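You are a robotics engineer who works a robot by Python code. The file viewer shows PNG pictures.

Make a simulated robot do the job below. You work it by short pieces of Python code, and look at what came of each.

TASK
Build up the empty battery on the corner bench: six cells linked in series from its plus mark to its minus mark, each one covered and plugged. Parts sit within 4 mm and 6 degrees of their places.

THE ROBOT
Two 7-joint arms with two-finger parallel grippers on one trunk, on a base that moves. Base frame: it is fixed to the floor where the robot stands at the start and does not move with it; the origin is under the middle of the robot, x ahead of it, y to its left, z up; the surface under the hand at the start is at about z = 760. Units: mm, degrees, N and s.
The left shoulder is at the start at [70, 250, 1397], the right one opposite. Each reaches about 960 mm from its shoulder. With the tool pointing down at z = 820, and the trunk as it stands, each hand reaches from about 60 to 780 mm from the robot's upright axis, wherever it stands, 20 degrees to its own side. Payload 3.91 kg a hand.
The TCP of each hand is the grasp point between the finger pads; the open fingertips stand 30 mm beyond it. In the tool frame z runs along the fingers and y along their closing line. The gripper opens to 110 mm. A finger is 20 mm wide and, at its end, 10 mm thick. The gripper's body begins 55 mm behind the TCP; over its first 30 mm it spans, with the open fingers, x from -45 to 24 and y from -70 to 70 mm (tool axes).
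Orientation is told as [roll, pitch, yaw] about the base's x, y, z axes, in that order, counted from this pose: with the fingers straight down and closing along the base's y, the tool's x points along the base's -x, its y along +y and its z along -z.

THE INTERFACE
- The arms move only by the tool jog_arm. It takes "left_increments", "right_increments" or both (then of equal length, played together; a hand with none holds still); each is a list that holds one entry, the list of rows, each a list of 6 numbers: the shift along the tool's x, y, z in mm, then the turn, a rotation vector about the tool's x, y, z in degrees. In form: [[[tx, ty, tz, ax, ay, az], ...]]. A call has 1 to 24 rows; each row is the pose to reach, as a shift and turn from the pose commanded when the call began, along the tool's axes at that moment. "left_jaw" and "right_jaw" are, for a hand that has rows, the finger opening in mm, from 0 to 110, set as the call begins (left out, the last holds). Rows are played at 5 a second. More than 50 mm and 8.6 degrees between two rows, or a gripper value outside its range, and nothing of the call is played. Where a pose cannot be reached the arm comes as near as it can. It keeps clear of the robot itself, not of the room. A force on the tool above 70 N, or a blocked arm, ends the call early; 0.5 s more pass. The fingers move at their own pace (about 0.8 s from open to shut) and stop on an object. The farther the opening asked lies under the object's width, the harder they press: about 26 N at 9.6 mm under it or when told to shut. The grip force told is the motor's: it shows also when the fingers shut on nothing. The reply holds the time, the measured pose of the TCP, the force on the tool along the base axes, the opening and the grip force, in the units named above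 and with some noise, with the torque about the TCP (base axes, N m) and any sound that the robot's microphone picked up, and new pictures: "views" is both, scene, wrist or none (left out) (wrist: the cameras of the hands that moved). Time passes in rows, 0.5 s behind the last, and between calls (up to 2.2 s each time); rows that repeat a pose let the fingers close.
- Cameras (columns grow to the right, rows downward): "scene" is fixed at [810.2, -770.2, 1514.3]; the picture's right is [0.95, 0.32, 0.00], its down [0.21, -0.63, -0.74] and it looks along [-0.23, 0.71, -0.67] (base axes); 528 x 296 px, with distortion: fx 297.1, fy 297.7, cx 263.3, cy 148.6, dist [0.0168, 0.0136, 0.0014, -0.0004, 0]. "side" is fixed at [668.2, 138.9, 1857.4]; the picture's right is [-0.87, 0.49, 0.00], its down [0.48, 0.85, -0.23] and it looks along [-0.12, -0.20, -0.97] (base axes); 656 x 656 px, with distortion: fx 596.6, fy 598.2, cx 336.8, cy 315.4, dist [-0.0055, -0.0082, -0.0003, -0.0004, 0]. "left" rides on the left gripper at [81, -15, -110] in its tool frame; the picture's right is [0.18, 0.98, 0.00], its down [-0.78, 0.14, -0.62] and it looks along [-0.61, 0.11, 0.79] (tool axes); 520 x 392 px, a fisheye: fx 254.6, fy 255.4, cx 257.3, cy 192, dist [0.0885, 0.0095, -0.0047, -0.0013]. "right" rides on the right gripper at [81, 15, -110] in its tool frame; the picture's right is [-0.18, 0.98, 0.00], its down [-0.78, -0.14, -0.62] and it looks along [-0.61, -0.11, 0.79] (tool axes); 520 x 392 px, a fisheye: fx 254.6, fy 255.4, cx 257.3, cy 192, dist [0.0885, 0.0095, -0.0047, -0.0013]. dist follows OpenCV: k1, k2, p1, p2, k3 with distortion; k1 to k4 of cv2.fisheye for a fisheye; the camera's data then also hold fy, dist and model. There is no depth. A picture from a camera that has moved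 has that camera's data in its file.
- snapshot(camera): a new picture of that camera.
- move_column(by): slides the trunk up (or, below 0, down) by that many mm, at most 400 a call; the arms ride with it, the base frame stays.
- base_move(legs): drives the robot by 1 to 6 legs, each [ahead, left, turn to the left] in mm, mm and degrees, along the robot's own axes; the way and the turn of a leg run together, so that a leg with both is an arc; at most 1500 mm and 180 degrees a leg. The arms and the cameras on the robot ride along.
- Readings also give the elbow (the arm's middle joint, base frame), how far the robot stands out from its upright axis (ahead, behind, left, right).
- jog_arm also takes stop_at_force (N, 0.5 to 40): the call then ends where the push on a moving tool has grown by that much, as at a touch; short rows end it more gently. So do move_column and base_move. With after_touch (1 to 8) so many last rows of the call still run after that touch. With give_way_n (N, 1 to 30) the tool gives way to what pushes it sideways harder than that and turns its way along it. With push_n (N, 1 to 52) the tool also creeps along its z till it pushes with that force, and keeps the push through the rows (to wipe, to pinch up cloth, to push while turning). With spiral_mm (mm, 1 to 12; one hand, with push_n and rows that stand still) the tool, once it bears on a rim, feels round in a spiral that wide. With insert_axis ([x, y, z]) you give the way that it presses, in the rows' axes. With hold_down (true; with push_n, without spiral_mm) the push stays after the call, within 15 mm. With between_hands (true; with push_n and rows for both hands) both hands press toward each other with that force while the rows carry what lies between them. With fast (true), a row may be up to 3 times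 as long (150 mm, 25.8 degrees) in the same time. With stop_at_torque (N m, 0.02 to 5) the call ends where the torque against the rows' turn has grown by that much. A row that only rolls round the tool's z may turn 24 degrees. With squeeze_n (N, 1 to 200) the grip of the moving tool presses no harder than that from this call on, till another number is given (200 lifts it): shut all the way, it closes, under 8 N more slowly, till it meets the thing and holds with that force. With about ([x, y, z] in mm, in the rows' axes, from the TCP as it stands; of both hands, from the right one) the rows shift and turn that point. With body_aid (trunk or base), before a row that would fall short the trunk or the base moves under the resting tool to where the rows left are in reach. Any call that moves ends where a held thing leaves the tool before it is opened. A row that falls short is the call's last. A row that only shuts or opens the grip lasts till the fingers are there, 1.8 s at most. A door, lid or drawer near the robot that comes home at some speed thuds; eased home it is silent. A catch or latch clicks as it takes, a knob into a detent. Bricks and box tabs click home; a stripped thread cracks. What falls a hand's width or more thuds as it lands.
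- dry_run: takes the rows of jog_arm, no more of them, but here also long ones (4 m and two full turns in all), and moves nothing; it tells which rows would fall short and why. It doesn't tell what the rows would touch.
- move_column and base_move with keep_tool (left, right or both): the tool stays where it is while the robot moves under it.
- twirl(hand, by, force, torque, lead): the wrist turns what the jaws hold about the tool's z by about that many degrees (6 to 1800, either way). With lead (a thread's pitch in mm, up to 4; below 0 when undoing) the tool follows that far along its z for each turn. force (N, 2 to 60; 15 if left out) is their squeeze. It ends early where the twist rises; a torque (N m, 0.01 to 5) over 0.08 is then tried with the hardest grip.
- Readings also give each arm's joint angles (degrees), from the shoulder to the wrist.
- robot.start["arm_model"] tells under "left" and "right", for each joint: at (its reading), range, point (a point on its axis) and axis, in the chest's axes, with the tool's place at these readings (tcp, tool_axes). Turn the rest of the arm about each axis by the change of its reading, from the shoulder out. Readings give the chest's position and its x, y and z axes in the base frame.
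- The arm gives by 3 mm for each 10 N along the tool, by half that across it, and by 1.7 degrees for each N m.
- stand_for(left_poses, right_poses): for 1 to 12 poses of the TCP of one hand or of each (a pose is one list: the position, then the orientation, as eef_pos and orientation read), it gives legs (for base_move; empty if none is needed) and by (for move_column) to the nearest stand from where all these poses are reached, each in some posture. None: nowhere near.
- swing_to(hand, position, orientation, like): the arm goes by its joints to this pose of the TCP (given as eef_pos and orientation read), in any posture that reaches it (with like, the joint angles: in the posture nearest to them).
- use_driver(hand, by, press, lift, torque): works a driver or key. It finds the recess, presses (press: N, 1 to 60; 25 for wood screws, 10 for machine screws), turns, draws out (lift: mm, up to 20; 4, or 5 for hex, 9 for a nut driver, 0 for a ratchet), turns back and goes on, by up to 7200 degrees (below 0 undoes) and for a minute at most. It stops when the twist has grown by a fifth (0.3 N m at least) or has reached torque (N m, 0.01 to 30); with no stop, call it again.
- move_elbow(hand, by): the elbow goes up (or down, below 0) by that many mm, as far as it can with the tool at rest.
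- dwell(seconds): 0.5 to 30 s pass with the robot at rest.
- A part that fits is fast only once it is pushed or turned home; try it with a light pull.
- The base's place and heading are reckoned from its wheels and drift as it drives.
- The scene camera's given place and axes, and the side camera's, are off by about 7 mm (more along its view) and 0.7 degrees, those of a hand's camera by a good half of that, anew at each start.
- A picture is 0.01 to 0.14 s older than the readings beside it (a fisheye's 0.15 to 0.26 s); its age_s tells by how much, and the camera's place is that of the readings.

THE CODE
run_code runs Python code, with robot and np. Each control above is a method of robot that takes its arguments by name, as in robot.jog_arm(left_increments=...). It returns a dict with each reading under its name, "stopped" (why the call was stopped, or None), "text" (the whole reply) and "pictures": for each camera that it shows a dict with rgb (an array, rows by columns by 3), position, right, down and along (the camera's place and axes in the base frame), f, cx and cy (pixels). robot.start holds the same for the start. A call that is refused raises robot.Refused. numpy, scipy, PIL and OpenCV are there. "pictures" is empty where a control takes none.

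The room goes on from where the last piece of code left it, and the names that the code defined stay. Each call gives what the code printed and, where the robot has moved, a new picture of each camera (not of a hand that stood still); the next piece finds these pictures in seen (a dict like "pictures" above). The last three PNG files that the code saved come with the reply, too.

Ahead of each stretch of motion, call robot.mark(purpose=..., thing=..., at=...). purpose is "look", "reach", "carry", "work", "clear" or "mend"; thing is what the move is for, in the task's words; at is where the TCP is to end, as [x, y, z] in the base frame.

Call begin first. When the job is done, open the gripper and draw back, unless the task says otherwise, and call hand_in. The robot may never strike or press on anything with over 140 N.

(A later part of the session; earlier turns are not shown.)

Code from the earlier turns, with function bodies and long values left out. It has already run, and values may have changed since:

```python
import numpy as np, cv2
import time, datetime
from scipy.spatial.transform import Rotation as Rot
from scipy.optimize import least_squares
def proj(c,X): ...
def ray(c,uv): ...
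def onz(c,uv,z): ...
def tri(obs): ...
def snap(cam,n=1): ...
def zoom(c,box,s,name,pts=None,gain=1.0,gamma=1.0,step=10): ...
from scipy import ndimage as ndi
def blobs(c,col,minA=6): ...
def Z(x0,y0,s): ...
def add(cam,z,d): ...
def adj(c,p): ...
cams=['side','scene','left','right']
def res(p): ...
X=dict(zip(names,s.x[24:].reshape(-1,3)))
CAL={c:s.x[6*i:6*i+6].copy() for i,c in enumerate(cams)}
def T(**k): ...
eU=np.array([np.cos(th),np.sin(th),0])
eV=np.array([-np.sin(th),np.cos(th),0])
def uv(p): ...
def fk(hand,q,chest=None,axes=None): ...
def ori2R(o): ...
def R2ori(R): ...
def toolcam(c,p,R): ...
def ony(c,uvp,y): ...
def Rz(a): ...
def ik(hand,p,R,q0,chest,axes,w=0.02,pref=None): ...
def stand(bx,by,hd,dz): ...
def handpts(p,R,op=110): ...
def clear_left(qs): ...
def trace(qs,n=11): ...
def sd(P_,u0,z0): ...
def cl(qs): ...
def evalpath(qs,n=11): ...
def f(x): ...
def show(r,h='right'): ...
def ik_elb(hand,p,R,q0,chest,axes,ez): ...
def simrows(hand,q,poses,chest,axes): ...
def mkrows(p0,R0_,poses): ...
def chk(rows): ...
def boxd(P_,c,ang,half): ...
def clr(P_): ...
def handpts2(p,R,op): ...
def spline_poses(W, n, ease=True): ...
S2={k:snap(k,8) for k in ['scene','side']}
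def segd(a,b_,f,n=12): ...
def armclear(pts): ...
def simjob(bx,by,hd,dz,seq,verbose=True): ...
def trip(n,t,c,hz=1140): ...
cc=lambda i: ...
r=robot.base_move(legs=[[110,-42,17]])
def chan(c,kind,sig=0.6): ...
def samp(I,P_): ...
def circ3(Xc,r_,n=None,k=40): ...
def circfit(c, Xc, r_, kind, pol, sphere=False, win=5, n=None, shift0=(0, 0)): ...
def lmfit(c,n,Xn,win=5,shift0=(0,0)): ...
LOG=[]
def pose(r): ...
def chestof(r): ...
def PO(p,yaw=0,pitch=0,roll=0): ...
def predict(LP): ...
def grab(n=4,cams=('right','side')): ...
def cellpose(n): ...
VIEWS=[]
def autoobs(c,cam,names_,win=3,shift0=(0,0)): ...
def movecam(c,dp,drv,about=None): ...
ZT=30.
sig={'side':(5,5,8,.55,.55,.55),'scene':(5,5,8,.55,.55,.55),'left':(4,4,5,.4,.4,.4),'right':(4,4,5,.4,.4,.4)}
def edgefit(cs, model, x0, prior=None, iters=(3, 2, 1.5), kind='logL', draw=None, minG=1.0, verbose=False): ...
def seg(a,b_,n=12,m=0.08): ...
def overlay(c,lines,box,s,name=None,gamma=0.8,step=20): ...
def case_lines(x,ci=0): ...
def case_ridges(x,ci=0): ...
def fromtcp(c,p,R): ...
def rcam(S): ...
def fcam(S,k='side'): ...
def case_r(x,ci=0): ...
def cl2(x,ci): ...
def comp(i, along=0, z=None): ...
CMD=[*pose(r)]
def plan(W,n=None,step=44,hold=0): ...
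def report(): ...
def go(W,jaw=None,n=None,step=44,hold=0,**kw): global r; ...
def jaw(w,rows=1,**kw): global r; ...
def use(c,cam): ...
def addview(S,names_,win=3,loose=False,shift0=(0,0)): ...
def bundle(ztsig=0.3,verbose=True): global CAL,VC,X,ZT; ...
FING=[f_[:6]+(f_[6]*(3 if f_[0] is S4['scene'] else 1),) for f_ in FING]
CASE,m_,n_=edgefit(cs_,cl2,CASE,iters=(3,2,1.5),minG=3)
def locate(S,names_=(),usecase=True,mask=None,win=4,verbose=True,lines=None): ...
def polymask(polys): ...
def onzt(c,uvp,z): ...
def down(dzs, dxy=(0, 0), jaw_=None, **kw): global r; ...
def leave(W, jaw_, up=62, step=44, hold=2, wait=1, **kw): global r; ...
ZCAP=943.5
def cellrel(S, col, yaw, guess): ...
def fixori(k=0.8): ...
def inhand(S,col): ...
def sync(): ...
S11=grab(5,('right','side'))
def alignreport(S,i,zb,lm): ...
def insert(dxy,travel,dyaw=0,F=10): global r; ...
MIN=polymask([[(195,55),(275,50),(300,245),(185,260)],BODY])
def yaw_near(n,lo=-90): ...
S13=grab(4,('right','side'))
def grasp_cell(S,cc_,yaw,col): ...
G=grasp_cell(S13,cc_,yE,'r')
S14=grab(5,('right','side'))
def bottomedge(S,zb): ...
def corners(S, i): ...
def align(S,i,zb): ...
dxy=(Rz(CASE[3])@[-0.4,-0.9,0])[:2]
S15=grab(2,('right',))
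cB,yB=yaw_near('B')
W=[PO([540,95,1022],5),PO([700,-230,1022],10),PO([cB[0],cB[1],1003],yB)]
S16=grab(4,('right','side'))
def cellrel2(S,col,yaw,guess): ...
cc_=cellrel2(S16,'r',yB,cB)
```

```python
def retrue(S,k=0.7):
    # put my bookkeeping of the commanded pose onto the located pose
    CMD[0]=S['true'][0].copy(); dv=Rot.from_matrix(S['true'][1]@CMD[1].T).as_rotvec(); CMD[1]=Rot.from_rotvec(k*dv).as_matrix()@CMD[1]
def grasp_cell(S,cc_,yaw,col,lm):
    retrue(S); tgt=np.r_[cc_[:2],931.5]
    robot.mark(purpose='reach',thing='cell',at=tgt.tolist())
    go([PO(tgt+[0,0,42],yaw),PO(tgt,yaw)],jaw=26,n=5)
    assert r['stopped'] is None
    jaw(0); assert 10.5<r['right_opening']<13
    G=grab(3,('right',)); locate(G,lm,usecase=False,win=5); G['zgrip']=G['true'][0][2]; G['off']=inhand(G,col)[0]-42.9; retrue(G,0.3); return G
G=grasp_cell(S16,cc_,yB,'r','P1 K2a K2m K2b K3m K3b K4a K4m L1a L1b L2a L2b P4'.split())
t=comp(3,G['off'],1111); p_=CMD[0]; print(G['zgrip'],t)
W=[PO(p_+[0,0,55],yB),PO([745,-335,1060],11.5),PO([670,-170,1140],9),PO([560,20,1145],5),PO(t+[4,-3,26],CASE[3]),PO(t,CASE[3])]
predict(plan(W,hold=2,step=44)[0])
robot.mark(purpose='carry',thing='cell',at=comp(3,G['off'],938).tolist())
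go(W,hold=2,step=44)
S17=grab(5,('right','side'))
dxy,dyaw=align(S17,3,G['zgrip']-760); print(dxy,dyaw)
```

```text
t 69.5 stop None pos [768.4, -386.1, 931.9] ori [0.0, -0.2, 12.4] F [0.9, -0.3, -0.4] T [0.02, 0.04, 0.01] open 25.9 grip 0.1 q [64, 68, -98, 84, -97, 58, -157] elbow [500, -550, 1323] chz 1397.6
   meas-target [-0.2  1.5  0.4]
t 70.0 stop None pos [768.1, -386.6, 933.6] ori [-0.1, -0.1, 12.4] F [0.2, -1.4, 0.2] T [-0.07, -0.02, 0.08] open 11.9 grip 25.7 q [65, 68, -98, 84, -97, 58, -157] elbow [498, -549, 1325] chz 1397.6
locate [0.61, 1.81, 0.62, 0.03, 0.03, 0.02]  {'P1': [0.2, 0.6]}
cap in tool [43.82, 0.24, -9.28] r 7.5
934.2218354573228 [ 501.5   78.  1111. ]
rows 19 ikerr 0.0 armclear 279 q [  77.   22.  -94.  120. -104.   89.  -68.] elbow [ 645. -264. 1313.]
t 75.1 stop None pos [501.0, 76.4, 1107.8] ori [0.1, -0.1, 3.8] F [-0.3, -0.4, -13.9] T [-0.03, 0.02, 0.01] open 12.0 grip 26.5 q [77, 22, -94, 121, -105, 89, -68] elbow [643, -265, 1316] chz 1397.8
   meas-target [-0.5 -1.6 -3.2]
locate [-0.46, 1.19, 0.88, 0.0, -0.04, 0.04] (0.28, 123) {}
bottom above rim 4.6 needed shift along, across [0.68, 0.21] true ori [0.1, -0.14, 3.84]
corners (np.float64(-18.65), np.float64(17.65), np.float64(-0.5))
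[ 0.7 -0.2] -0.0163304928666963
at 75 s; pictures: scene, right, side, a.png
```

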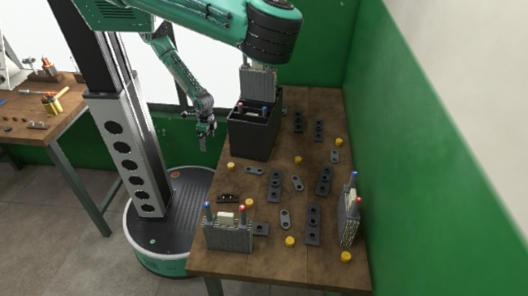

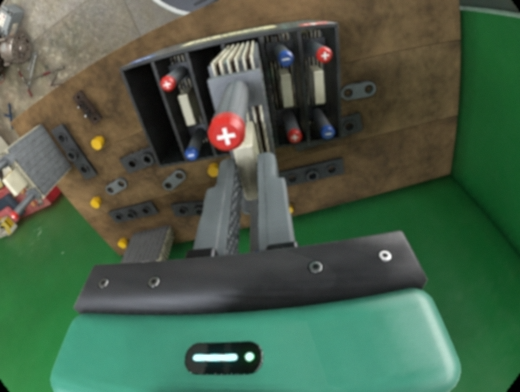

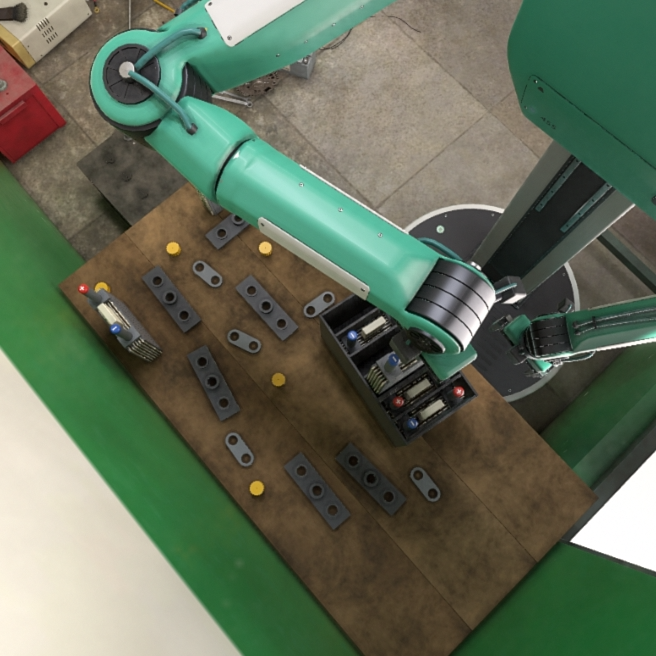

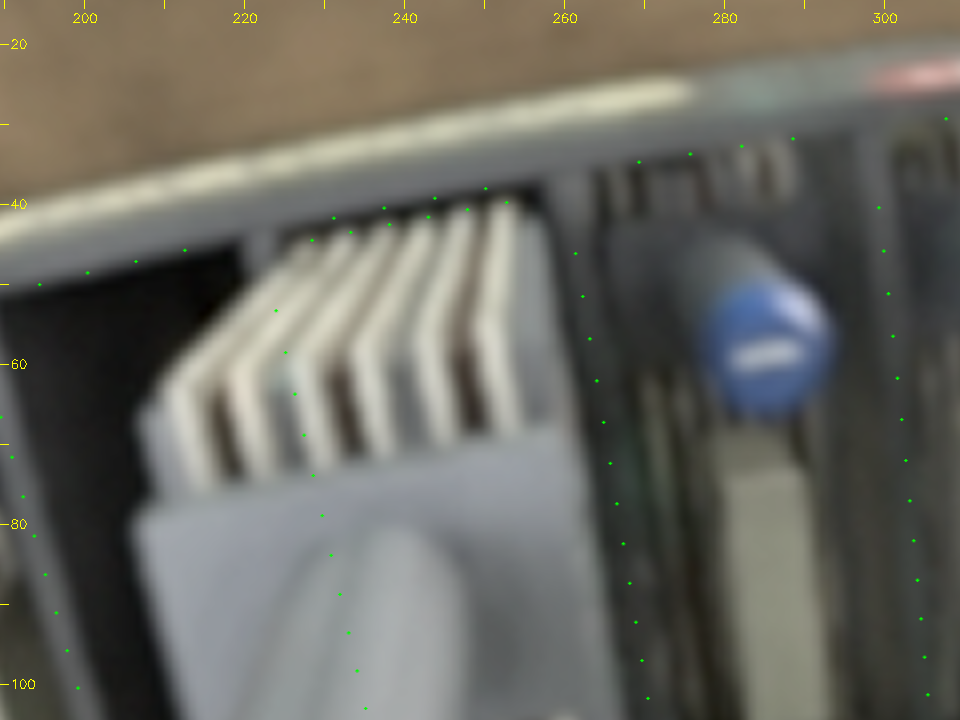

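```python
def insert(dxy,travel,dyaw=0,F=10,gap=10):
    global r
    p,R=CMD; R2_=Rz(dyaw)@R
    dzs=[gap*0.2,gap*0.6,gap+1,gap+5,gap+15,55,90,125,travel-14,travel-5]+list(np.arange(travel-2.5,travel+13,2.))
    LP=[(p+np.array([dxy[0],dxy[1],-d]),R2_) for d in dzs]
    r=robot.jog_arm(right_increments=[mkrows(p,R,LP)],stop_at_force=F); report()
    CMD[0]=pose(r)[0].copy(); CMD[1]=R2_
insert(dxy,S17['true'][0][2]-G['zgrip']-8,0,gap=4.6)
print(pose(r)[0][2]-G['zgrip'])
```

```text
t 83.6 stop stopped in row 16 (right hand): the force on the tool changed by as much as was asked; the commanded pose now lies on the row's line, as far along as the tool got pos [500.9, 77.1, 940.9] ori [-0.2, -0.2, 3.8] F [0.6, 1.2, -11.9] T [0.08, 0.01, -0.05] open 12.0 grip 25.6 q [64, 21, -105, 109, -122, 77, -72] elbow [617, -265, 1230] chz 1397.6
   >> ["stopped in row 16 (right hand): the force on the tool changed by as much as was asked; the commanded pose now lies on the row's line, as far along as the tool got"]
6.678164542677223
at 84 s; pictures: scene, right, side
```

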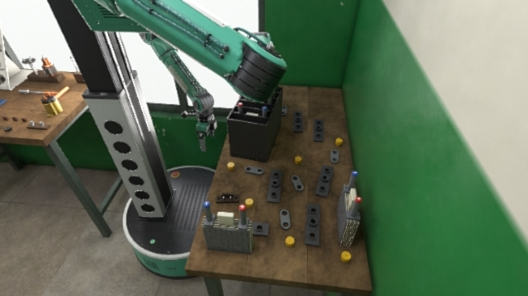

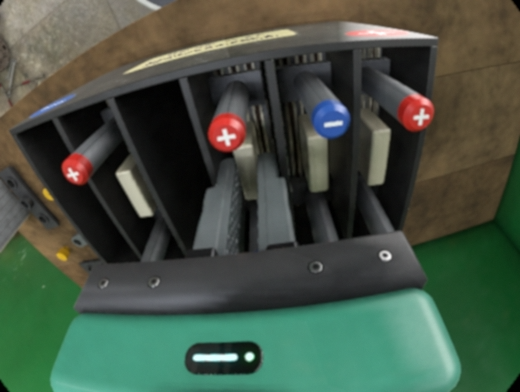

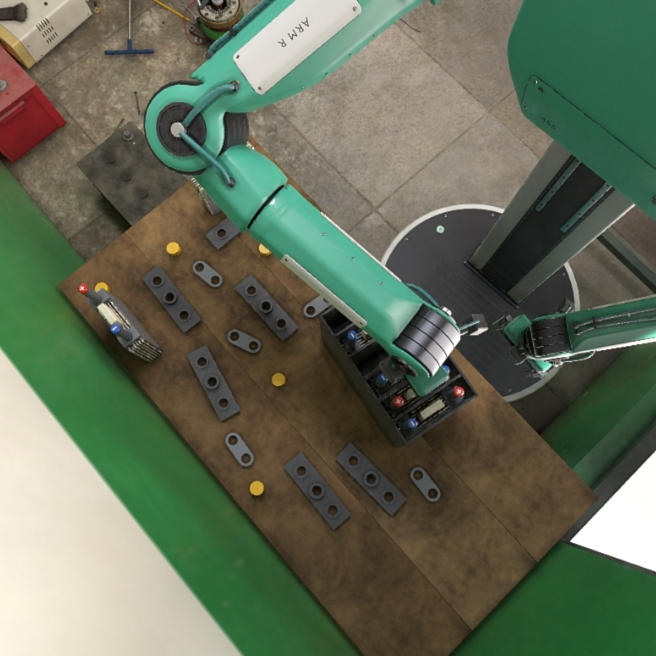

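```python
cA,yA=yaw_near('A'); print(cA,yA)
robot.mark(purpose='clear',thing='cell',at=(CMD[0]+[0,0,62]).tolist())
jaw(15.2)
W=[PO([520,10,1022],5),PO([570,-250,1020],10),PO([cA[0],cA[1],1003],yA)]
predict(plan([(CMD[0]+[0,0,62],CMD[1])]+W,step=48)[0])
robot.mark(purpose='reach',thing='cell',at=[cA[0],cA[1],931])
leave(W,15.2,wait=0,step=48)
S18=grab(4,('right','side','scene'))
locate(S18,'P1 P2 P3 P6 K1a K1m K1b K2a K2m K2b K3a K3m K3b L1a L1b L2a L2b L3a L3b Ab Cb Cr'.split(),usecase=False,win=5)
cc_=cellrel2(S18,'b',yA,cA)
for l in LOG:
    b0=np.r_[l['robot x, y, heading'][:2],0]; d=Rz(17)@[1,0,0]; p_=np.array(l['right_eef_pos']); e=np.array(l['right_elbow']); fa=np.degrees(np.arctan2(*(p_-e)[1::-1]))
    if (p_-b0)@d>480: print(p_.round(),'beyond tcp',round(l['stands out'][0]-(p_-b0)@d,1),'forearm dir',round(fa-17),'q6',l['right_joint angles'][5])
```

```text
[ 585.6 -400.   943.5] 11.933114086130331
t 84.3 stop None pos [501.5, 78.1, 940.6] ori [0.1, -0.1, 3.8] F [-1.2, 3.3, -1.7] T [0.06, 0.0, -0.02] open 14.1 grip 0.0 q [64, 21, -105, 108, -122, 76, -72] elbow [617, -265, 1230] chz 1397.7
rows 16 ikerr 0.0 armclear 121 q [  73.   93. -109.  120. -109.   59. -142.] elbow [ 368. -626. 1390.]
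t 88.6 stop None pos [583.2, -400.8, 1005.4] ori [0.2, -0.1, 11.7] F [0.1, 0.1, -0.4] T [0.02, 0.0, -0.04] open 14.8 grip 0.1 q [70, 93, -106, 121, -110, 59, -142] elbow [367, -630, 1395] chz 1397.3
   meas-target [-2.4 -0.8  2.4]
locate [2.35, -0.15, -0.23, 0.02, -0.2, -0.1]  {'P1': [-4.6, 0.9], 'P6': [0.7, -2.6], 'Cb': [4.5, 2.6], 'Cr': [-1.9, -4.8]}
cap r 7.46 shift from map [-0.  -0.1  0. ]
[ 700.   48. 1002.] beyond tcp 53.5 forearm dir 61 q6 79.6
[698.  46. 930.] beyond tcp 54.3 forearm dir 59 q6 73.4
[698.  46. 930.] beyond tcp 54.4 forearm dir 59 q6 73.4
[ 766. -387. 1000.] beyond tcp 55.6 forearm dir 15 q6 65.6
[ 768. -386.  932.] beyond tcp 56.5 forearm dir 14 q6 57.5
[ 768. -387.  934.] beyond tcp 56.9 forearm dir 14 q6 57.6
at 89 s; pictures: scene, right, side
```

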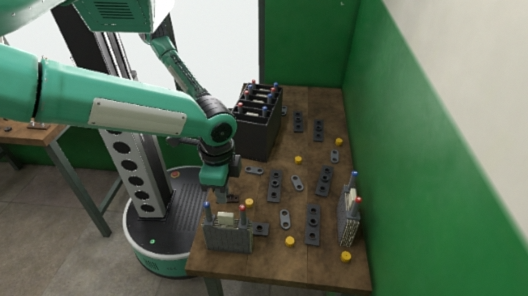

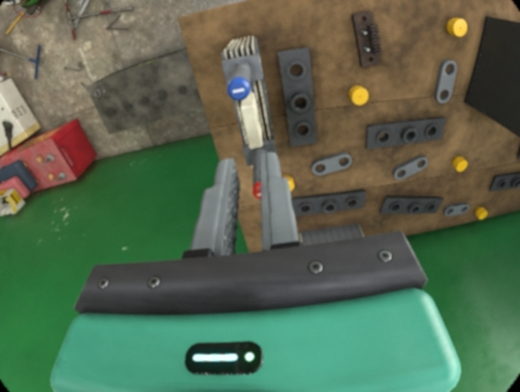

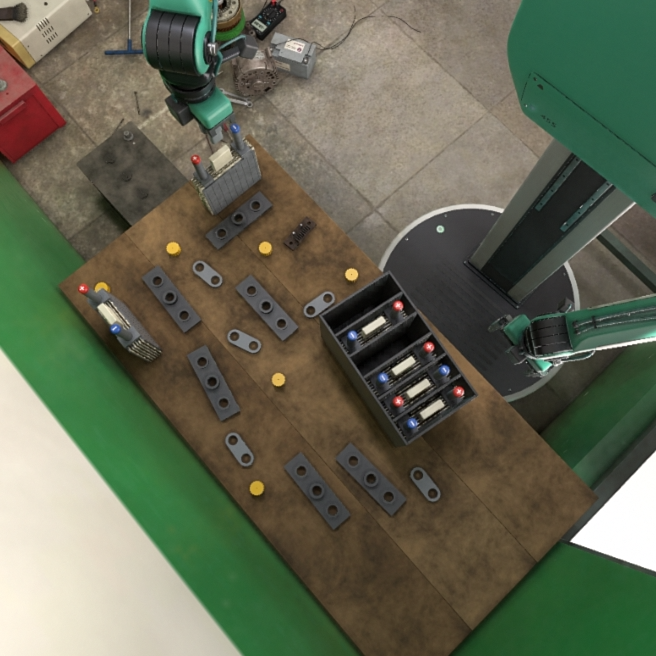

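```python
G=grasp_cell(S18,cc_,yA,'b','P2 P3 K1a K1m K1b K2m K2b K3a K3m K3b L1a L1b L2a L2b L3a L3b'.split())
t=comp(6,G['off'],1112+G['zgrip']-931); p_=CMD[0]; print(G['zgrip'],t)
W=[PO(p_+[0,0,55],yA),PO([580,-335,1060],11),PO([555,-190,1125],8),PO([522,-75,1130],4.5),PO(t+[1,-3,9],CASE[3]),PO(t,CASE[3])]
o=predict(plan(W,hold=2,step=44)[0]); print(max(x[0][3] for x in o))
robot.mark(purpose='carry',thing='cell',at=comp(6,G['off'],938).tolist())
go(W,hold=2,step=44)
S19=grab(5,('right','side'))
dxy,dyaw=align(S19,6,G['zgrip']-760); print(dxy,dyaw)
```

```text
t 89.9 stop None pos [586.6, -400.2, 931.2] ori [-0.3, 0.1, 12.2] F [-1.0, 0.0, -0.1] T [-0.01, 0.04, -0.01] open 26.0 grip 0.0 q [63, 86, -110, 113, -115, 50, -138] elbow [411, -611, 1368] chz 1397.3
   meas-target [ 1.  -0.1 -0.3]
t 90.5 stop None pos [586.4, -400.6, 931.4] ori [-0.2, 0.1, 12.2] F [0.1, -0.3, 0.7] T [0.01, -0.01, 0.01] open 11.9 grip 26.1 q [63, 86, -110, 113, -115, 49, -138] elbow [408, -614, 1372] chz 1397.3
locate [-0.6, 1.16, 1.45, -0.06, -0.16, -0.07]  {'K2m': [-0.8, 1.0]}
cap in tool [43.3, -0.08, -10.65] r 7.61
932.8542632498818 [ 508.9  -41.2 1113.9]
rows 14 ikerr 0.0 armclear 282 q [  77.   41.  -94.  134. -106.   88.  -74.] elbow [ 617. -395. 1325.]
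137.53198080714182
t 94.6 stop None pos [508.2, -41.2, 1112.1] ori [-0.3, 0.0, 4.1] F [0.5, 0.0, -13.6] T [-0.01, 0.03, 0.06] open 12.0 grip 26.1 q [81, 41, -99, 134, -106, 85, -72] elbow [621, -390, 1343] chz 1398.0
   meas-target [-0.7  0.  -1.8]
locate [1.22, 0.83, 1.62, 0.05, 0.08, 0.05] (0.29, 129) {}
bottom above rim 11.3 needed shift along, across [-0.43, 0.23] true ori [-0.25, 0.07, 4.15]
corners (np.float64(-18.35), np.float64(17.0), np.float64(-0.67))
[-0.4 -0.5] -0.3310751796644329
at 95 s; pictures: scene, right, side, a.png
```

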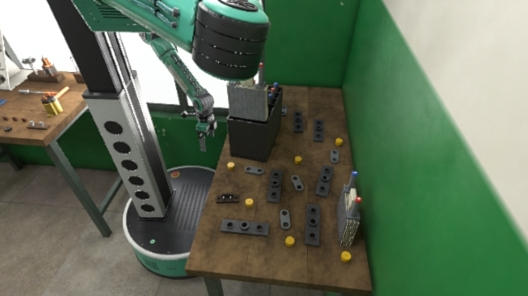

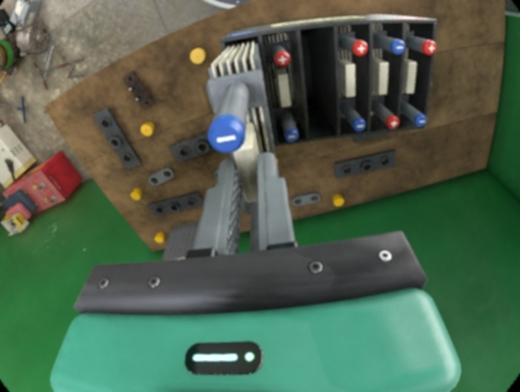

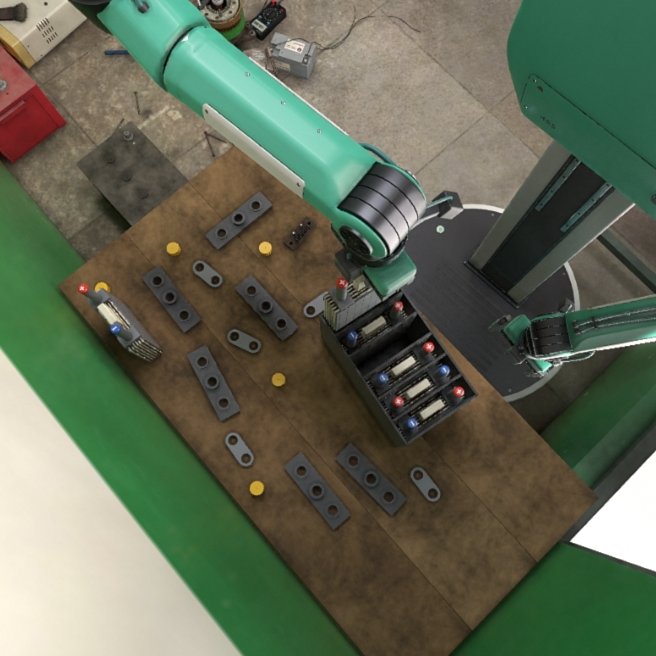

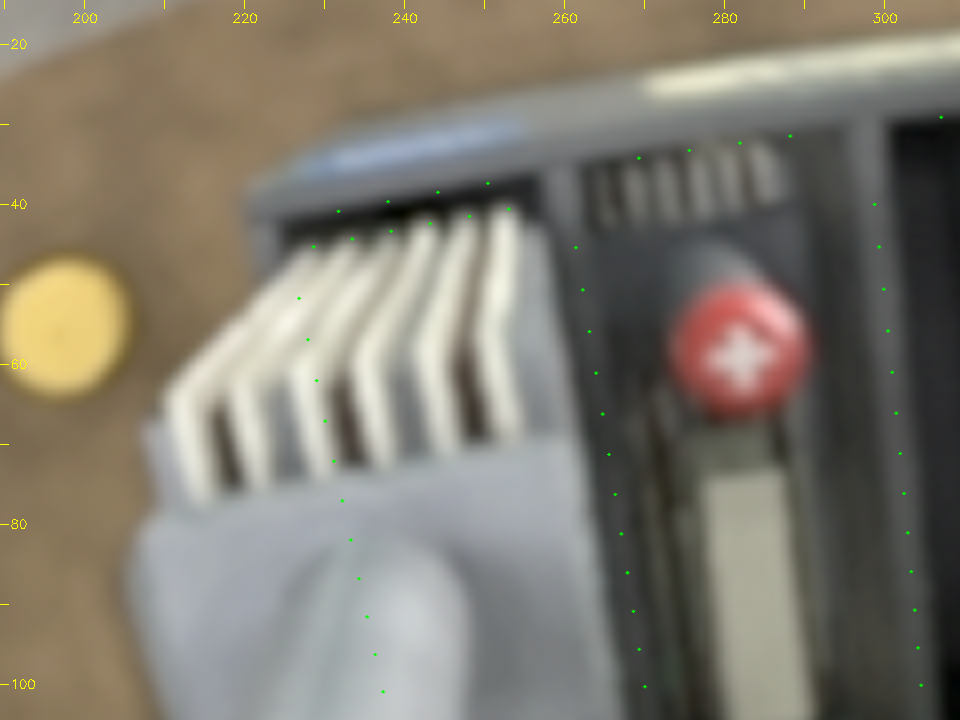

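```python
insert(dxy*0.9,S19['true'][0][2]-G['zgrip']-8,-0.25,gap=11)
print(pose(r)[0][2]-G['zgrip'])
sdc=VC[0]; scn=VC[1]
zoom(S2['side'],(0,100,130,330),5,'a.png',gamma=0.6)
zoom(S2['scene'],(320,0,420,110),8,'b.png',gamma=0.6)
zoom(S2['side'],(330,560,500,656),6,'c.png',gamma=0.6)
print(uv(X['Cr']),uv(X['Cb']),uv(X['P5']),uv(X['P6']),uv(X['L4a']),uv(X['L4b']))
```

```text
t 102.9 stop stopped in row 15 (right hand): the force on the tool changed by as much as was asked; the commanded pose now lies on the row's line, as far along as the tool got pos [507.4, -41.3, 938.4] ori [-0.2, 0.1, 3.4] F [-0.2, 1.0, -13.4] T [0.12, 0.13, -0.02] open 12.0 grip 26.1 q [64, 38, -109, 120, -126, 73, -75] elbow [600, -384, 1253] chz 1397.9
   >> ["stopped in row 15 (right hand): the force on the tool changed by as much as was asked; the commanded pose now lies on the row's line, as far along as the tool got"]
5.545736750118181
[[ 803.6 -460.6  943.5]] [[ 804.8 -374.5  943.5]] [[815.8 -52.4 783.4]] [[ 800.  -519.   783.4]] [[ 795.6 -143.9  768.6]] [[ 798.6 -104.4  768.7]]
at 103 s; pictures: scene, right, side, a.png, b.png, c.png
```

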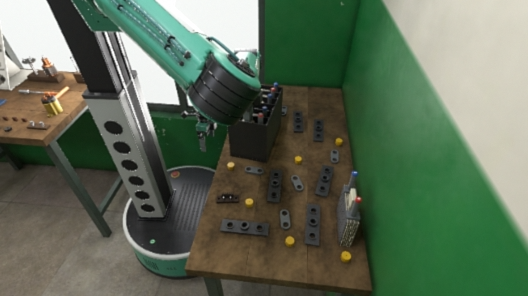

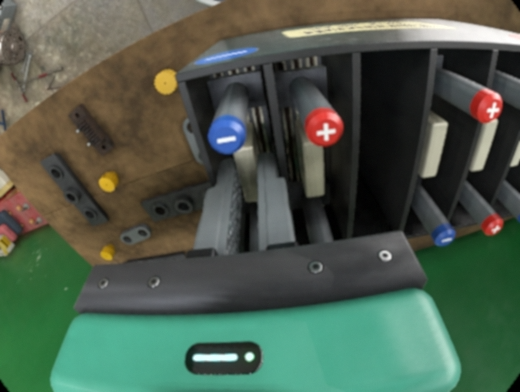

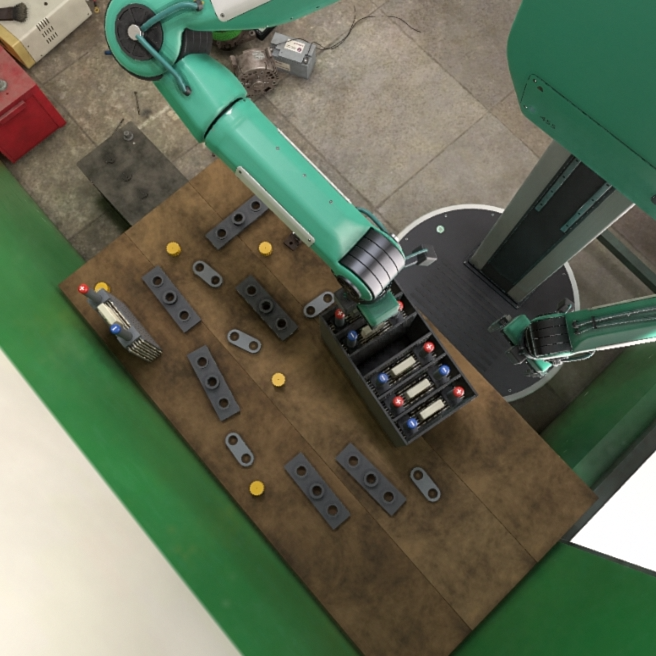

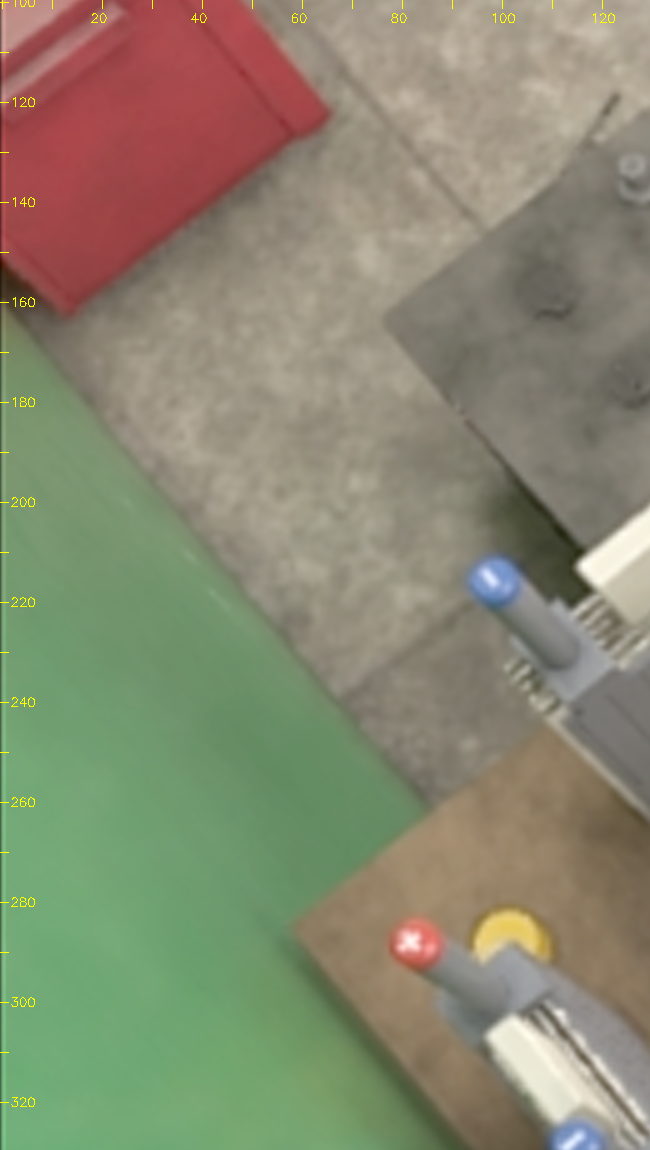

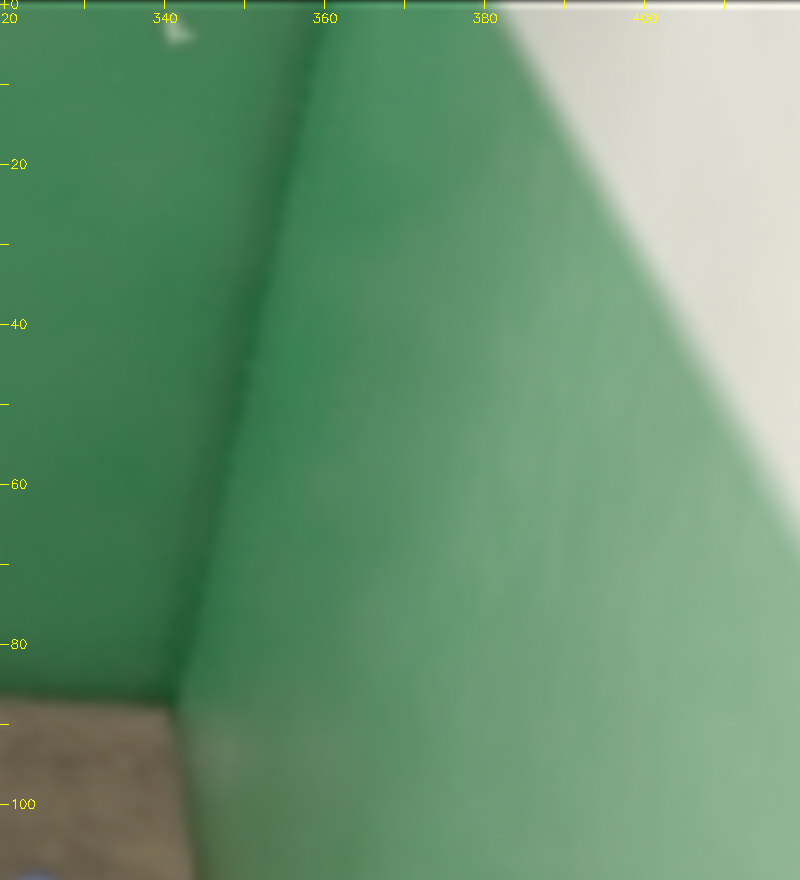

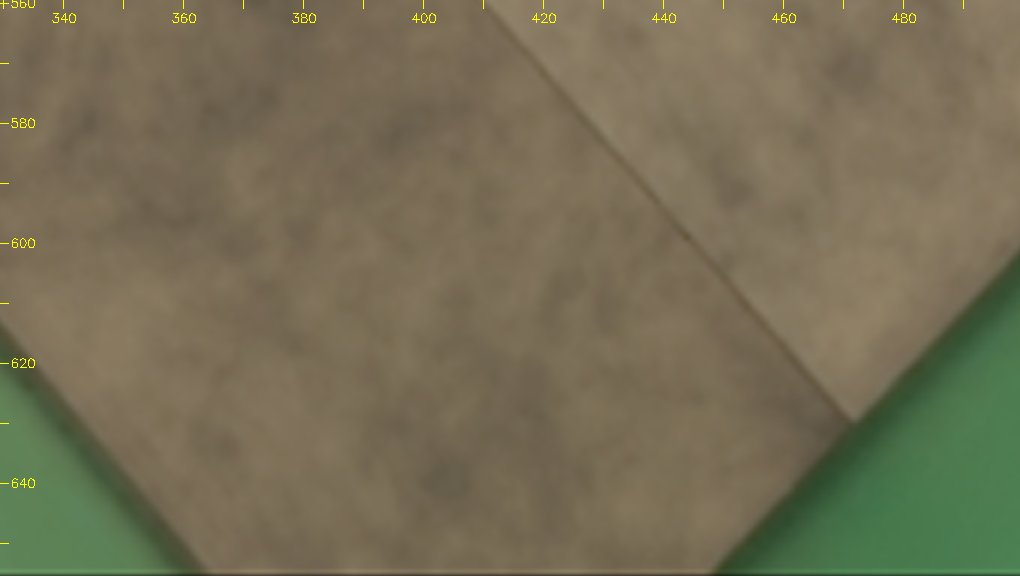

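```python
zw=Z(0,100,5); print('floor',uv(onz(sdc,[zw(5,305),zw(340,700),zw(432,803)],0)))
def onv(c,px,v0):
    d=ray(c,px); return c['position']+d*((v0-c['position']@eV)/(d@eV))[:,None]
def onu(c,px,u0):
    d=ray(c,px); return c['position']+d*((u0-c['position']@eU)/(d@eU))[:,None]
zq=Z(320,0,8); print('corner',uv(onv(scn,[zq(325,5),zq(250,360),zq(180,690)],373)))
print('bench far edge',uv(onz(sdc,[zw(293,928),zw(470,1148),Z(330,560,6)(205,572)],760.5)))
def paint(c,cols,rowr):
    im=c['rgb'].astype(float); g=im[...,1]-(im[...,0]+im[...,2])/2; out=[]
    for x_ in cols:
        pr=ndi.gaussian_filter1d(g[rowr[0]:rowr[1],x_],1.5,order=1); k=np.argmax(np.abs(pr)); out.append((x_,rowr[0]+k))
    return out
ps=paint(S2['side'],[20,100,200],(345,650)); pc=paint(S2['scene'],[395,440,500],(3,290)); print(ps,pc)
for u0 in (860,865,870,875): print(u0,onu(sdc,ps,u0)[:,2],onu(scn,pc,u0)[:,2])
```

```text
floor [[  866.4 -1485.6     0. ]
 [  865.2 -1102.1     0. ]
 [  862.7 -1004.3     0. ]]
corner [[ 866.4  373.  1153.2]
 [ 866.4  373.   973.9]
 [ 865.8  373.   769.1]]
bench far edge [[ 858.6 -588.5  760.5]
 [ 859.8 -474.6  760.5]
 [ 859.4  271.1  760.5]]
[(20, np.int64(373)), (100, np.int64(475)), (200, np.int64(602))] [(395, np.int64(23)), (440, np.int64(98)), (500, np.int64(199))]
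860 [1263.6 1263.5 1263.5] [1256.1 1258.9 1258. ]
865 [1246.8 1246.7 1246.7] [1250.5 1253.3 1252.4]
870 [1230.1 1229.9 1229.9] [1244.8 1247.7 1246.8]
875 [1213.3 1213.1 1213.1] [1239.2 1242.1 1241.2]
at 103 s; pictures: none, as the robot has not moved
```

```python
cC,yC=cellpose('C'); yC-=180; print(cC,yC)
nC=Rz(yC+90)@[1,0,0]; aC=Rz(yC+180)@[1,0,0]; print(nC,aC)
def leanR(yaw,ang,axis): return Rot.from_rotvec(np.radians(-ang)*np.array(axis)).as_matrix()@ori2R([0,0,yaw])
RC=leanR(yC,2.7,aC); print(RC[:,2])
hov=np.r_[cC[:2]-13*nC[:2],1003]
robot.mark(purpose='clear',thing='cell',at=(CMD[0]+[0,0,62]).tolist())
jaw(15.2)
W=[PO([560,-75,1020],-8),(np.array([760,-200,1015.]),leanR(-62,2.7,aC)),(hov,RC)]
LP,_=plan([(CMD[0]+[0,0,62],CMD[1])]+W,step=48); predict(LP); print(max(uv(p-190*R[:,2])[0,0] for p,R in LP))
robot.mark(purpose='reach',thing='cell',at=[cC[0],cC[1],931])
leave(W,15.2,wait=0,step=48)
S20=grab(4,('right','side','scene'))
zoom(S20['right'],(0,0,520,270),2.4,'a.png',pts=[proj(rcam(S20),v)[0] for k,v in X.items() if k[0] in 'CKLP'],gamma=0.8,step=20);
```

```text
[ 874.7 -236.6  943.5] -78.56053283965004
[1.  0.2 0. ] [-0.2  1.   0. ]
[ 0.  0. -1.]
t 103.9 stop None pos [507.9, -42.6, 938.7] ori [-0.1, 0.2, 3.4] F [1.1, 0.4, 0.0] T [0.05, -0.01, -0.01] open 14.8 grip 0.0 q [64, 38, -109, 120, -126, 73, -75] elbow [599, -379, 1252] chz 1398.6
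rows 16 ikerr 0.0 armclear 118 q [ 72.  52. -92.  75. -98.  69. -59.] elbow [ 580. -460. 1314.]
782.2538737506229
t 108.0 stop None pos [862.6, -239.7, 1003.8] ori [2.6, 0.0, -78.2] F [-0.5, 0.5, 0.3] T [0.01, -0.01, 0.02] open 14.9 grip 0.0 q [72, 52, -92, 76, -99, 69, -59] elbow [580, -461, 1318] chz 1397.8
   meas-target [ 0.6 -0.5  0.8]
at 108 s; pictures: scene, right, side, a.png
```

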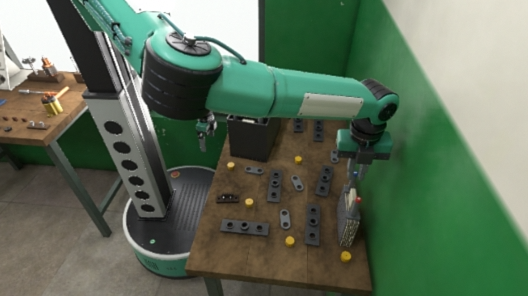

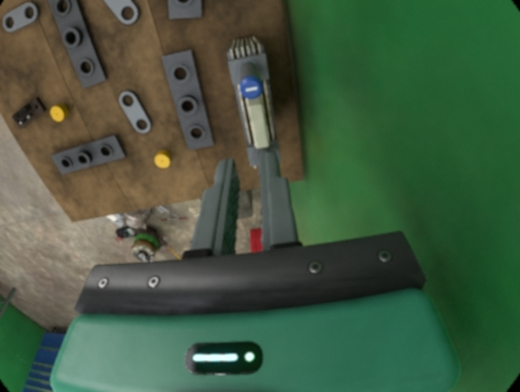

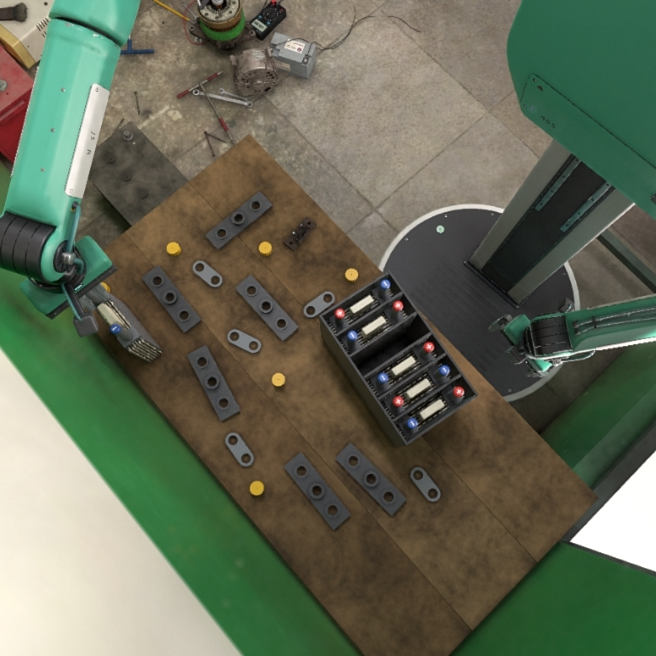

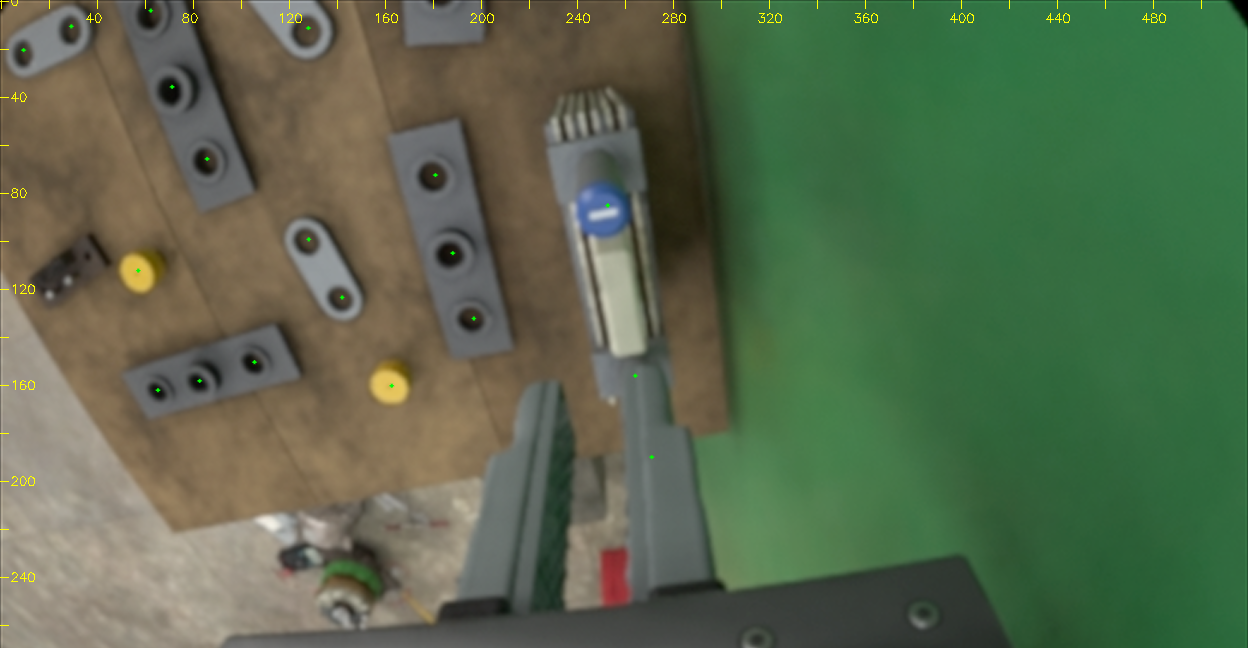

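```python
def addview2(S,names_,win=3):
    if 'cam' not in S: locate(S,names_,usecase=False,win=5)
    o={}
    for n in names_:
        f_=lmfit(S['cam'],n,X[n],1.5)
        if f_ is not None and np.abs(f_[0]-proj(S['cam'],X[n])[0]).max()<1.6: o[n]=f_[0]
    VIEWS.append(dict(cam='right',c=fromtcp(S['right'],*S['pose']),pre=False,obs=o,loose='r'))
addview2(S13,'P1 P2 P4 P5 K2a K2m K2b K3a K3m K3b K4a K4m K4b K5a K5m K5b K6a K6m K6b L1a L1b L2a L2b Er Cb Cr'.split())
addview2(S16,'P1 P4 K2a K2m K2b K3a K3m K3b K4a K4m K4b L1a L1b L2a L2b L4a L4b Br Cb'.split())
addview2(S18,'P2 P3 P4 K1a K1m K1b K2a K2m K2b K3a K3m K3b K4a K4m K4b L1a L1b L2a L2b L3a L3b L4a L4b P5 Ab'.split())
addview2(S20,'P1 P2 K1a K1m K1b K2a K2m K2b K3a K3m L1a L1b L2a L3a L3b Cb'.split())
addview2(S14,'L5a L5b K6m K6b P2 P4 L1a L1b L2a L2b K2a K2m K2b K4a K4m K1m K1b'.split())
addview2(S11,'L5a L5b K6b K5m K5b P2 L1a L1b L2a L2b K2a K2m K2b K4a K4m K3a K1m K1b'.split())
VIEWS[7]['loose']='r'; VIEWS[2]['loose']='r'
import re
src=None
def bundle(ztsig=0.3,verbose=True):
    global X,CAL,ZT,VC
    nm=sorted(set(n for v in VIEWS for n in v['obs'])); hv=[i for i,v in enumerate(VIEWS) if v['cam'] in('left','right')]
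    x0=np.r_[np.concatenate([CAL[c] for c in cams]),0,0,0,ZT,np.zeros(6*len(hv)),np.array([X[n] for n in nm]).ravel()]
    VS=np.array([[3,3,3,.25,.25,.25] if VIEWS[i].get('loose')==True else [1.3,1.3,1.3,.13,.13,.13] for i in hv])
    def unpack(x): return {c:x[6*i:6*i+6] for i,c in enumerate(cams)},x[24:27],x[27],x[28:28+6*len(hv)].reshape(-1,6),x[28+6*len(hv):].reshape(-1,3)
    def vcam(i,cal,od,vn):
        v=VIEWS[i]; c=adj(v['c'],cal[v['cam']])
        if i in hv: k=hv.index(i); c=movecam(c,vn[k,:3],vn[k,3:],c['position']+130*c['along'])
        if v['pre']: c=movecam(c,np.r_[od[:2],0],[0,0,od[2]],np.zeros(3))
        return c
    IDX=[[nm.index(n) for n in v['obs']] for v in VIEWS]; OBS=[np.array(list(v['obs'].values())) for v in VIEWS]
    WT=[np.array([0.5 if n[0] in 'ABCDEF' else 0.25 for n in v['obs']])[:,None] for v in VIEWS]
    def res(x,det=False):
        cal,od,zt,vn,XX=unpack(x); out=[]
        for i,v in enumerate(VIEWS):
            e=proj(vcam(i,cal,od,vn),XX[IDX[i]])-OBS[i]; out.append((e/WT[i]).ravel())
            if det: print(i,v['cam'],'rms',np.sqrt((e**2).mean()).round(2),{n:q.round(1).tolist() for n,q in zip(v['obs'],e) if np.abs(q).max()>0.75},end='; ')
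        for c,cam,(p,R),pre,t,px,s_ in FING:
            Pw=p+R@np.array([t[0],t[1],zt+t[2]])
            if cam!='right' and pre: Pw=Rz(od[2])@Pw+np.r_[od[:2],0]
            if cam=='right': c=fromtcp(c,p,R)
            e=proj(adj(c,cal[cam]),Pw)[0]-px; out.append(e/(s_*(1 if cam=='right' else 2)))
        for c in cams: out.append(cal[c]/np.array(sig[c]))
        out+= [od/[2,2,.2],[(zt-30)/ztsig],(vn/VS).ravel()]
        for grp in ([n for n in nm if n[0] in 'ABCDEF'],[n for n in nm if n[0]=='P'],[n for n in nm if n[0]=='L'],[n for n in nm if n[0]=='K' and n[2]!='m'],[n for n in nm if n[0]=='K' and n[2]=='m']):
            z=XX[[nm.index(n) for n in grp],2]; out.append((z-z.mean())/0.2)
        return np.concatenate(out)
    s=least_squares(res,x0,loss='soft_l1',x_scale='jac',max_nfev=12)
    cal,od,zt,vn,XX=unpack(s.x); res(s.x,verbose)
    CAL={c:cal[c].copy() for c in cams}; ZT=zt; X.update(dict(zip(nm,XX))); VC=[vcam(i,cal,od,vn) for i in range(len(VIEWS))]
    with np.printoptions(precision=2): print('\nCAL',CAL['right'],CAL['side'],'odo',od,'\nvn',vn)
    print('z',[round(X[n][2],1) for n in('Ar','P1','L1a','K1a','K1m')],'post spacing',np.mean([np.linalg.norm(X[k+'r']-X[k+'b']) for k in 'ABCDEF']).round(2),'link',np.mean([np.linalg.norm(X['L%da'%k]-X['L%db'%k]) for k in range(1,6)]).round(2))
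Xold=dict(X); CALold=dict(CAL); t0=time.time(); bundle(); print(time.time()-t0)
print({n:(X[n]-Xold[n]).round(1).tolist() for n in ['Cb','P3','P5','K1m','L5a']})
```

```text
locate [0.97, 2.1, 2.38, -0.07, -0.32, 0.0]  {}
0 side rms 0.16 {}; 1 scene rms 0.21 {}; 2 right rms 0.25 {'P3': [0.2, 0.8], 'K2m': [1.0, 0.1]}; 3 left rms 0.09 {}; 4 left rms 0.14 {}; 5 right rms 0.19 {}; 6 right rms 0.21 {}; 7 right rms 0.12 {}; 8 right rms 0.11 {}; 9 right rms 0.18 {}; 10 right rms 0.19 {}; 11 right rms 0.19 {}; 12 right rms 0.14 {}; 13 right rms 0.17 {}; 
CAL [ 3.3  -6.07  1.07 -0.16 -0.51  0.04] [ 2.45  4.89  0.97  0.21 -0.44 -0.16] odo [0.13 0.24 0.03] 
vn [[ 0.14  0.77  0.01  0.05 -0.    0.03]
 [-0.04  0.38  0.32 -0.    0.   -0.  ]
 [ 0.85 -0.71 -0.97  0.03  0.01  0.11]
 [ 1.31 -0.2  -1.32 -0.05 -0.11  0.02]
 [ 1.44  0.1  -0.46  0.06 -0.11 -0.01]
 [-0.17 -0.01  0.23  0.    0.01 -0.  ]
 [-0.12  0.01  0.59  0.01  0.04  0.01]
 [ 1.51 -1.67  0.62  0.   -0.08  0.03]
 [ 2.36 -0.15  0.37 -0.02 -0.12 -0.1 ]
 [ 1.2   0.96  0.29  0.06 -0.07 -0.09]
 [ 0.02  1.04 -0.6   0.05  0.01  0.07]
 [ 1.77  0.21 -0.49  0.04 -0.09  0.06]]
z [np.float64(943.6), np.float64(783.6), np.float64(768.6), np.float64(775.0), np.float64(780.8)] post spacing 85.82 link 39.67
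25.374480724334717
{'Cb': [-0.2, -0.3, 0.1], 'P3': [-0.0, 0.1, 0.1], 'P5': [0.1, -0.1, 0.0], 'K1m': [-0.2, 0.1, 0.1], 'L5a': [-0.2, 0.2, -0.1]}
at 108 s; pictures: none, as the robot has not moved
```

```python
LMC='P1 P2 K1a K1m K1b K2a K2m K2b K3a K3m L1a L1b L2a L3a L3b'.split()
locate(S20,LMC+['Cb'],usecase=False,win=5); cC,yC=cellpose('C'); yC-=180
cc_=cellrel2(S20,'b',yC,cC); print(cc_,S20['true'][0],R2ori(S20['true'][1]))
retrue(S20); tgt=np.r_[cc_[:2]-8*nC[:2],931.3]
robot.mark(purpose='reach',thing='cell',at=tgt.tolist())
go([(tgt-42*RC[:,2],RC),(tgt,RC)],jaw=36,n=6)
assert r['stopped'] is None and np.abs(r['right_force']).max()<3
jaw(0,rows=2)
G=grab(3,('right','scene')); locate(G,'P1 P2 K1m K1b K2a K2m K2b K3a L1a L1b'.split(),usecase=False,win=5); G['zgrip']=G['true'][0][2]; G['off']=inhand(G,'b')[0]-42.9
print(G['true'][0],R2ori(G['true'][1]),bottomedge(G,G['zgrip']-760.5))
zoom(G['right'],(160,20,340,220),4,'a.png',gamma=0.8,step=20);
```

```text
locate [0.84, 1.74, 1.93, -0.01, -0.28, -0.04]  {}
cap r 7.43 shift from map [ 0. -0.  0.]
[ 874.5 -236.9  943.5] [ 863.4 -238.  1005.7] [  2.9  -0.1 -78.2]
t 109.5 stop None pos [864.1, -241.9, 929.7] ori [2.5, 0.1, -78.8] F [-0.3, -0.2, 0.3] T [-0.01, -0.02, -0.02] open 36.0 grip 0.0 q [66, 48, -92, 68, -100, 63, -61] elbow [582, -438, 1279] chz 1397.9
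   meas-target [-2.6 -3.4 -1.6]
t 110.5 stop None pos [864.3, -240.0, 930.0] ori [2.8, 0.1, -78.7] F [2.0, 0.4, 0.7] T [-0.03, -0.18, 0.07] open 11.8 grip 25.7 q [66, 48, -92, 68, -100, 62, -61] elbow [585, -436, 1280] chz 1397.9
locate [0.9, 0.16, 2.31, 0.12, -0.17, 0.07]  {}
cap in tool [43.8, -0.96, -11.19] r 7.65
[ 865.2 -239.8  932.3] [  3.    0.2 -78.6] (np.float64(62.85), np.float64(0.5))
at 111 s; pictures: scene, right, side, a.png
```

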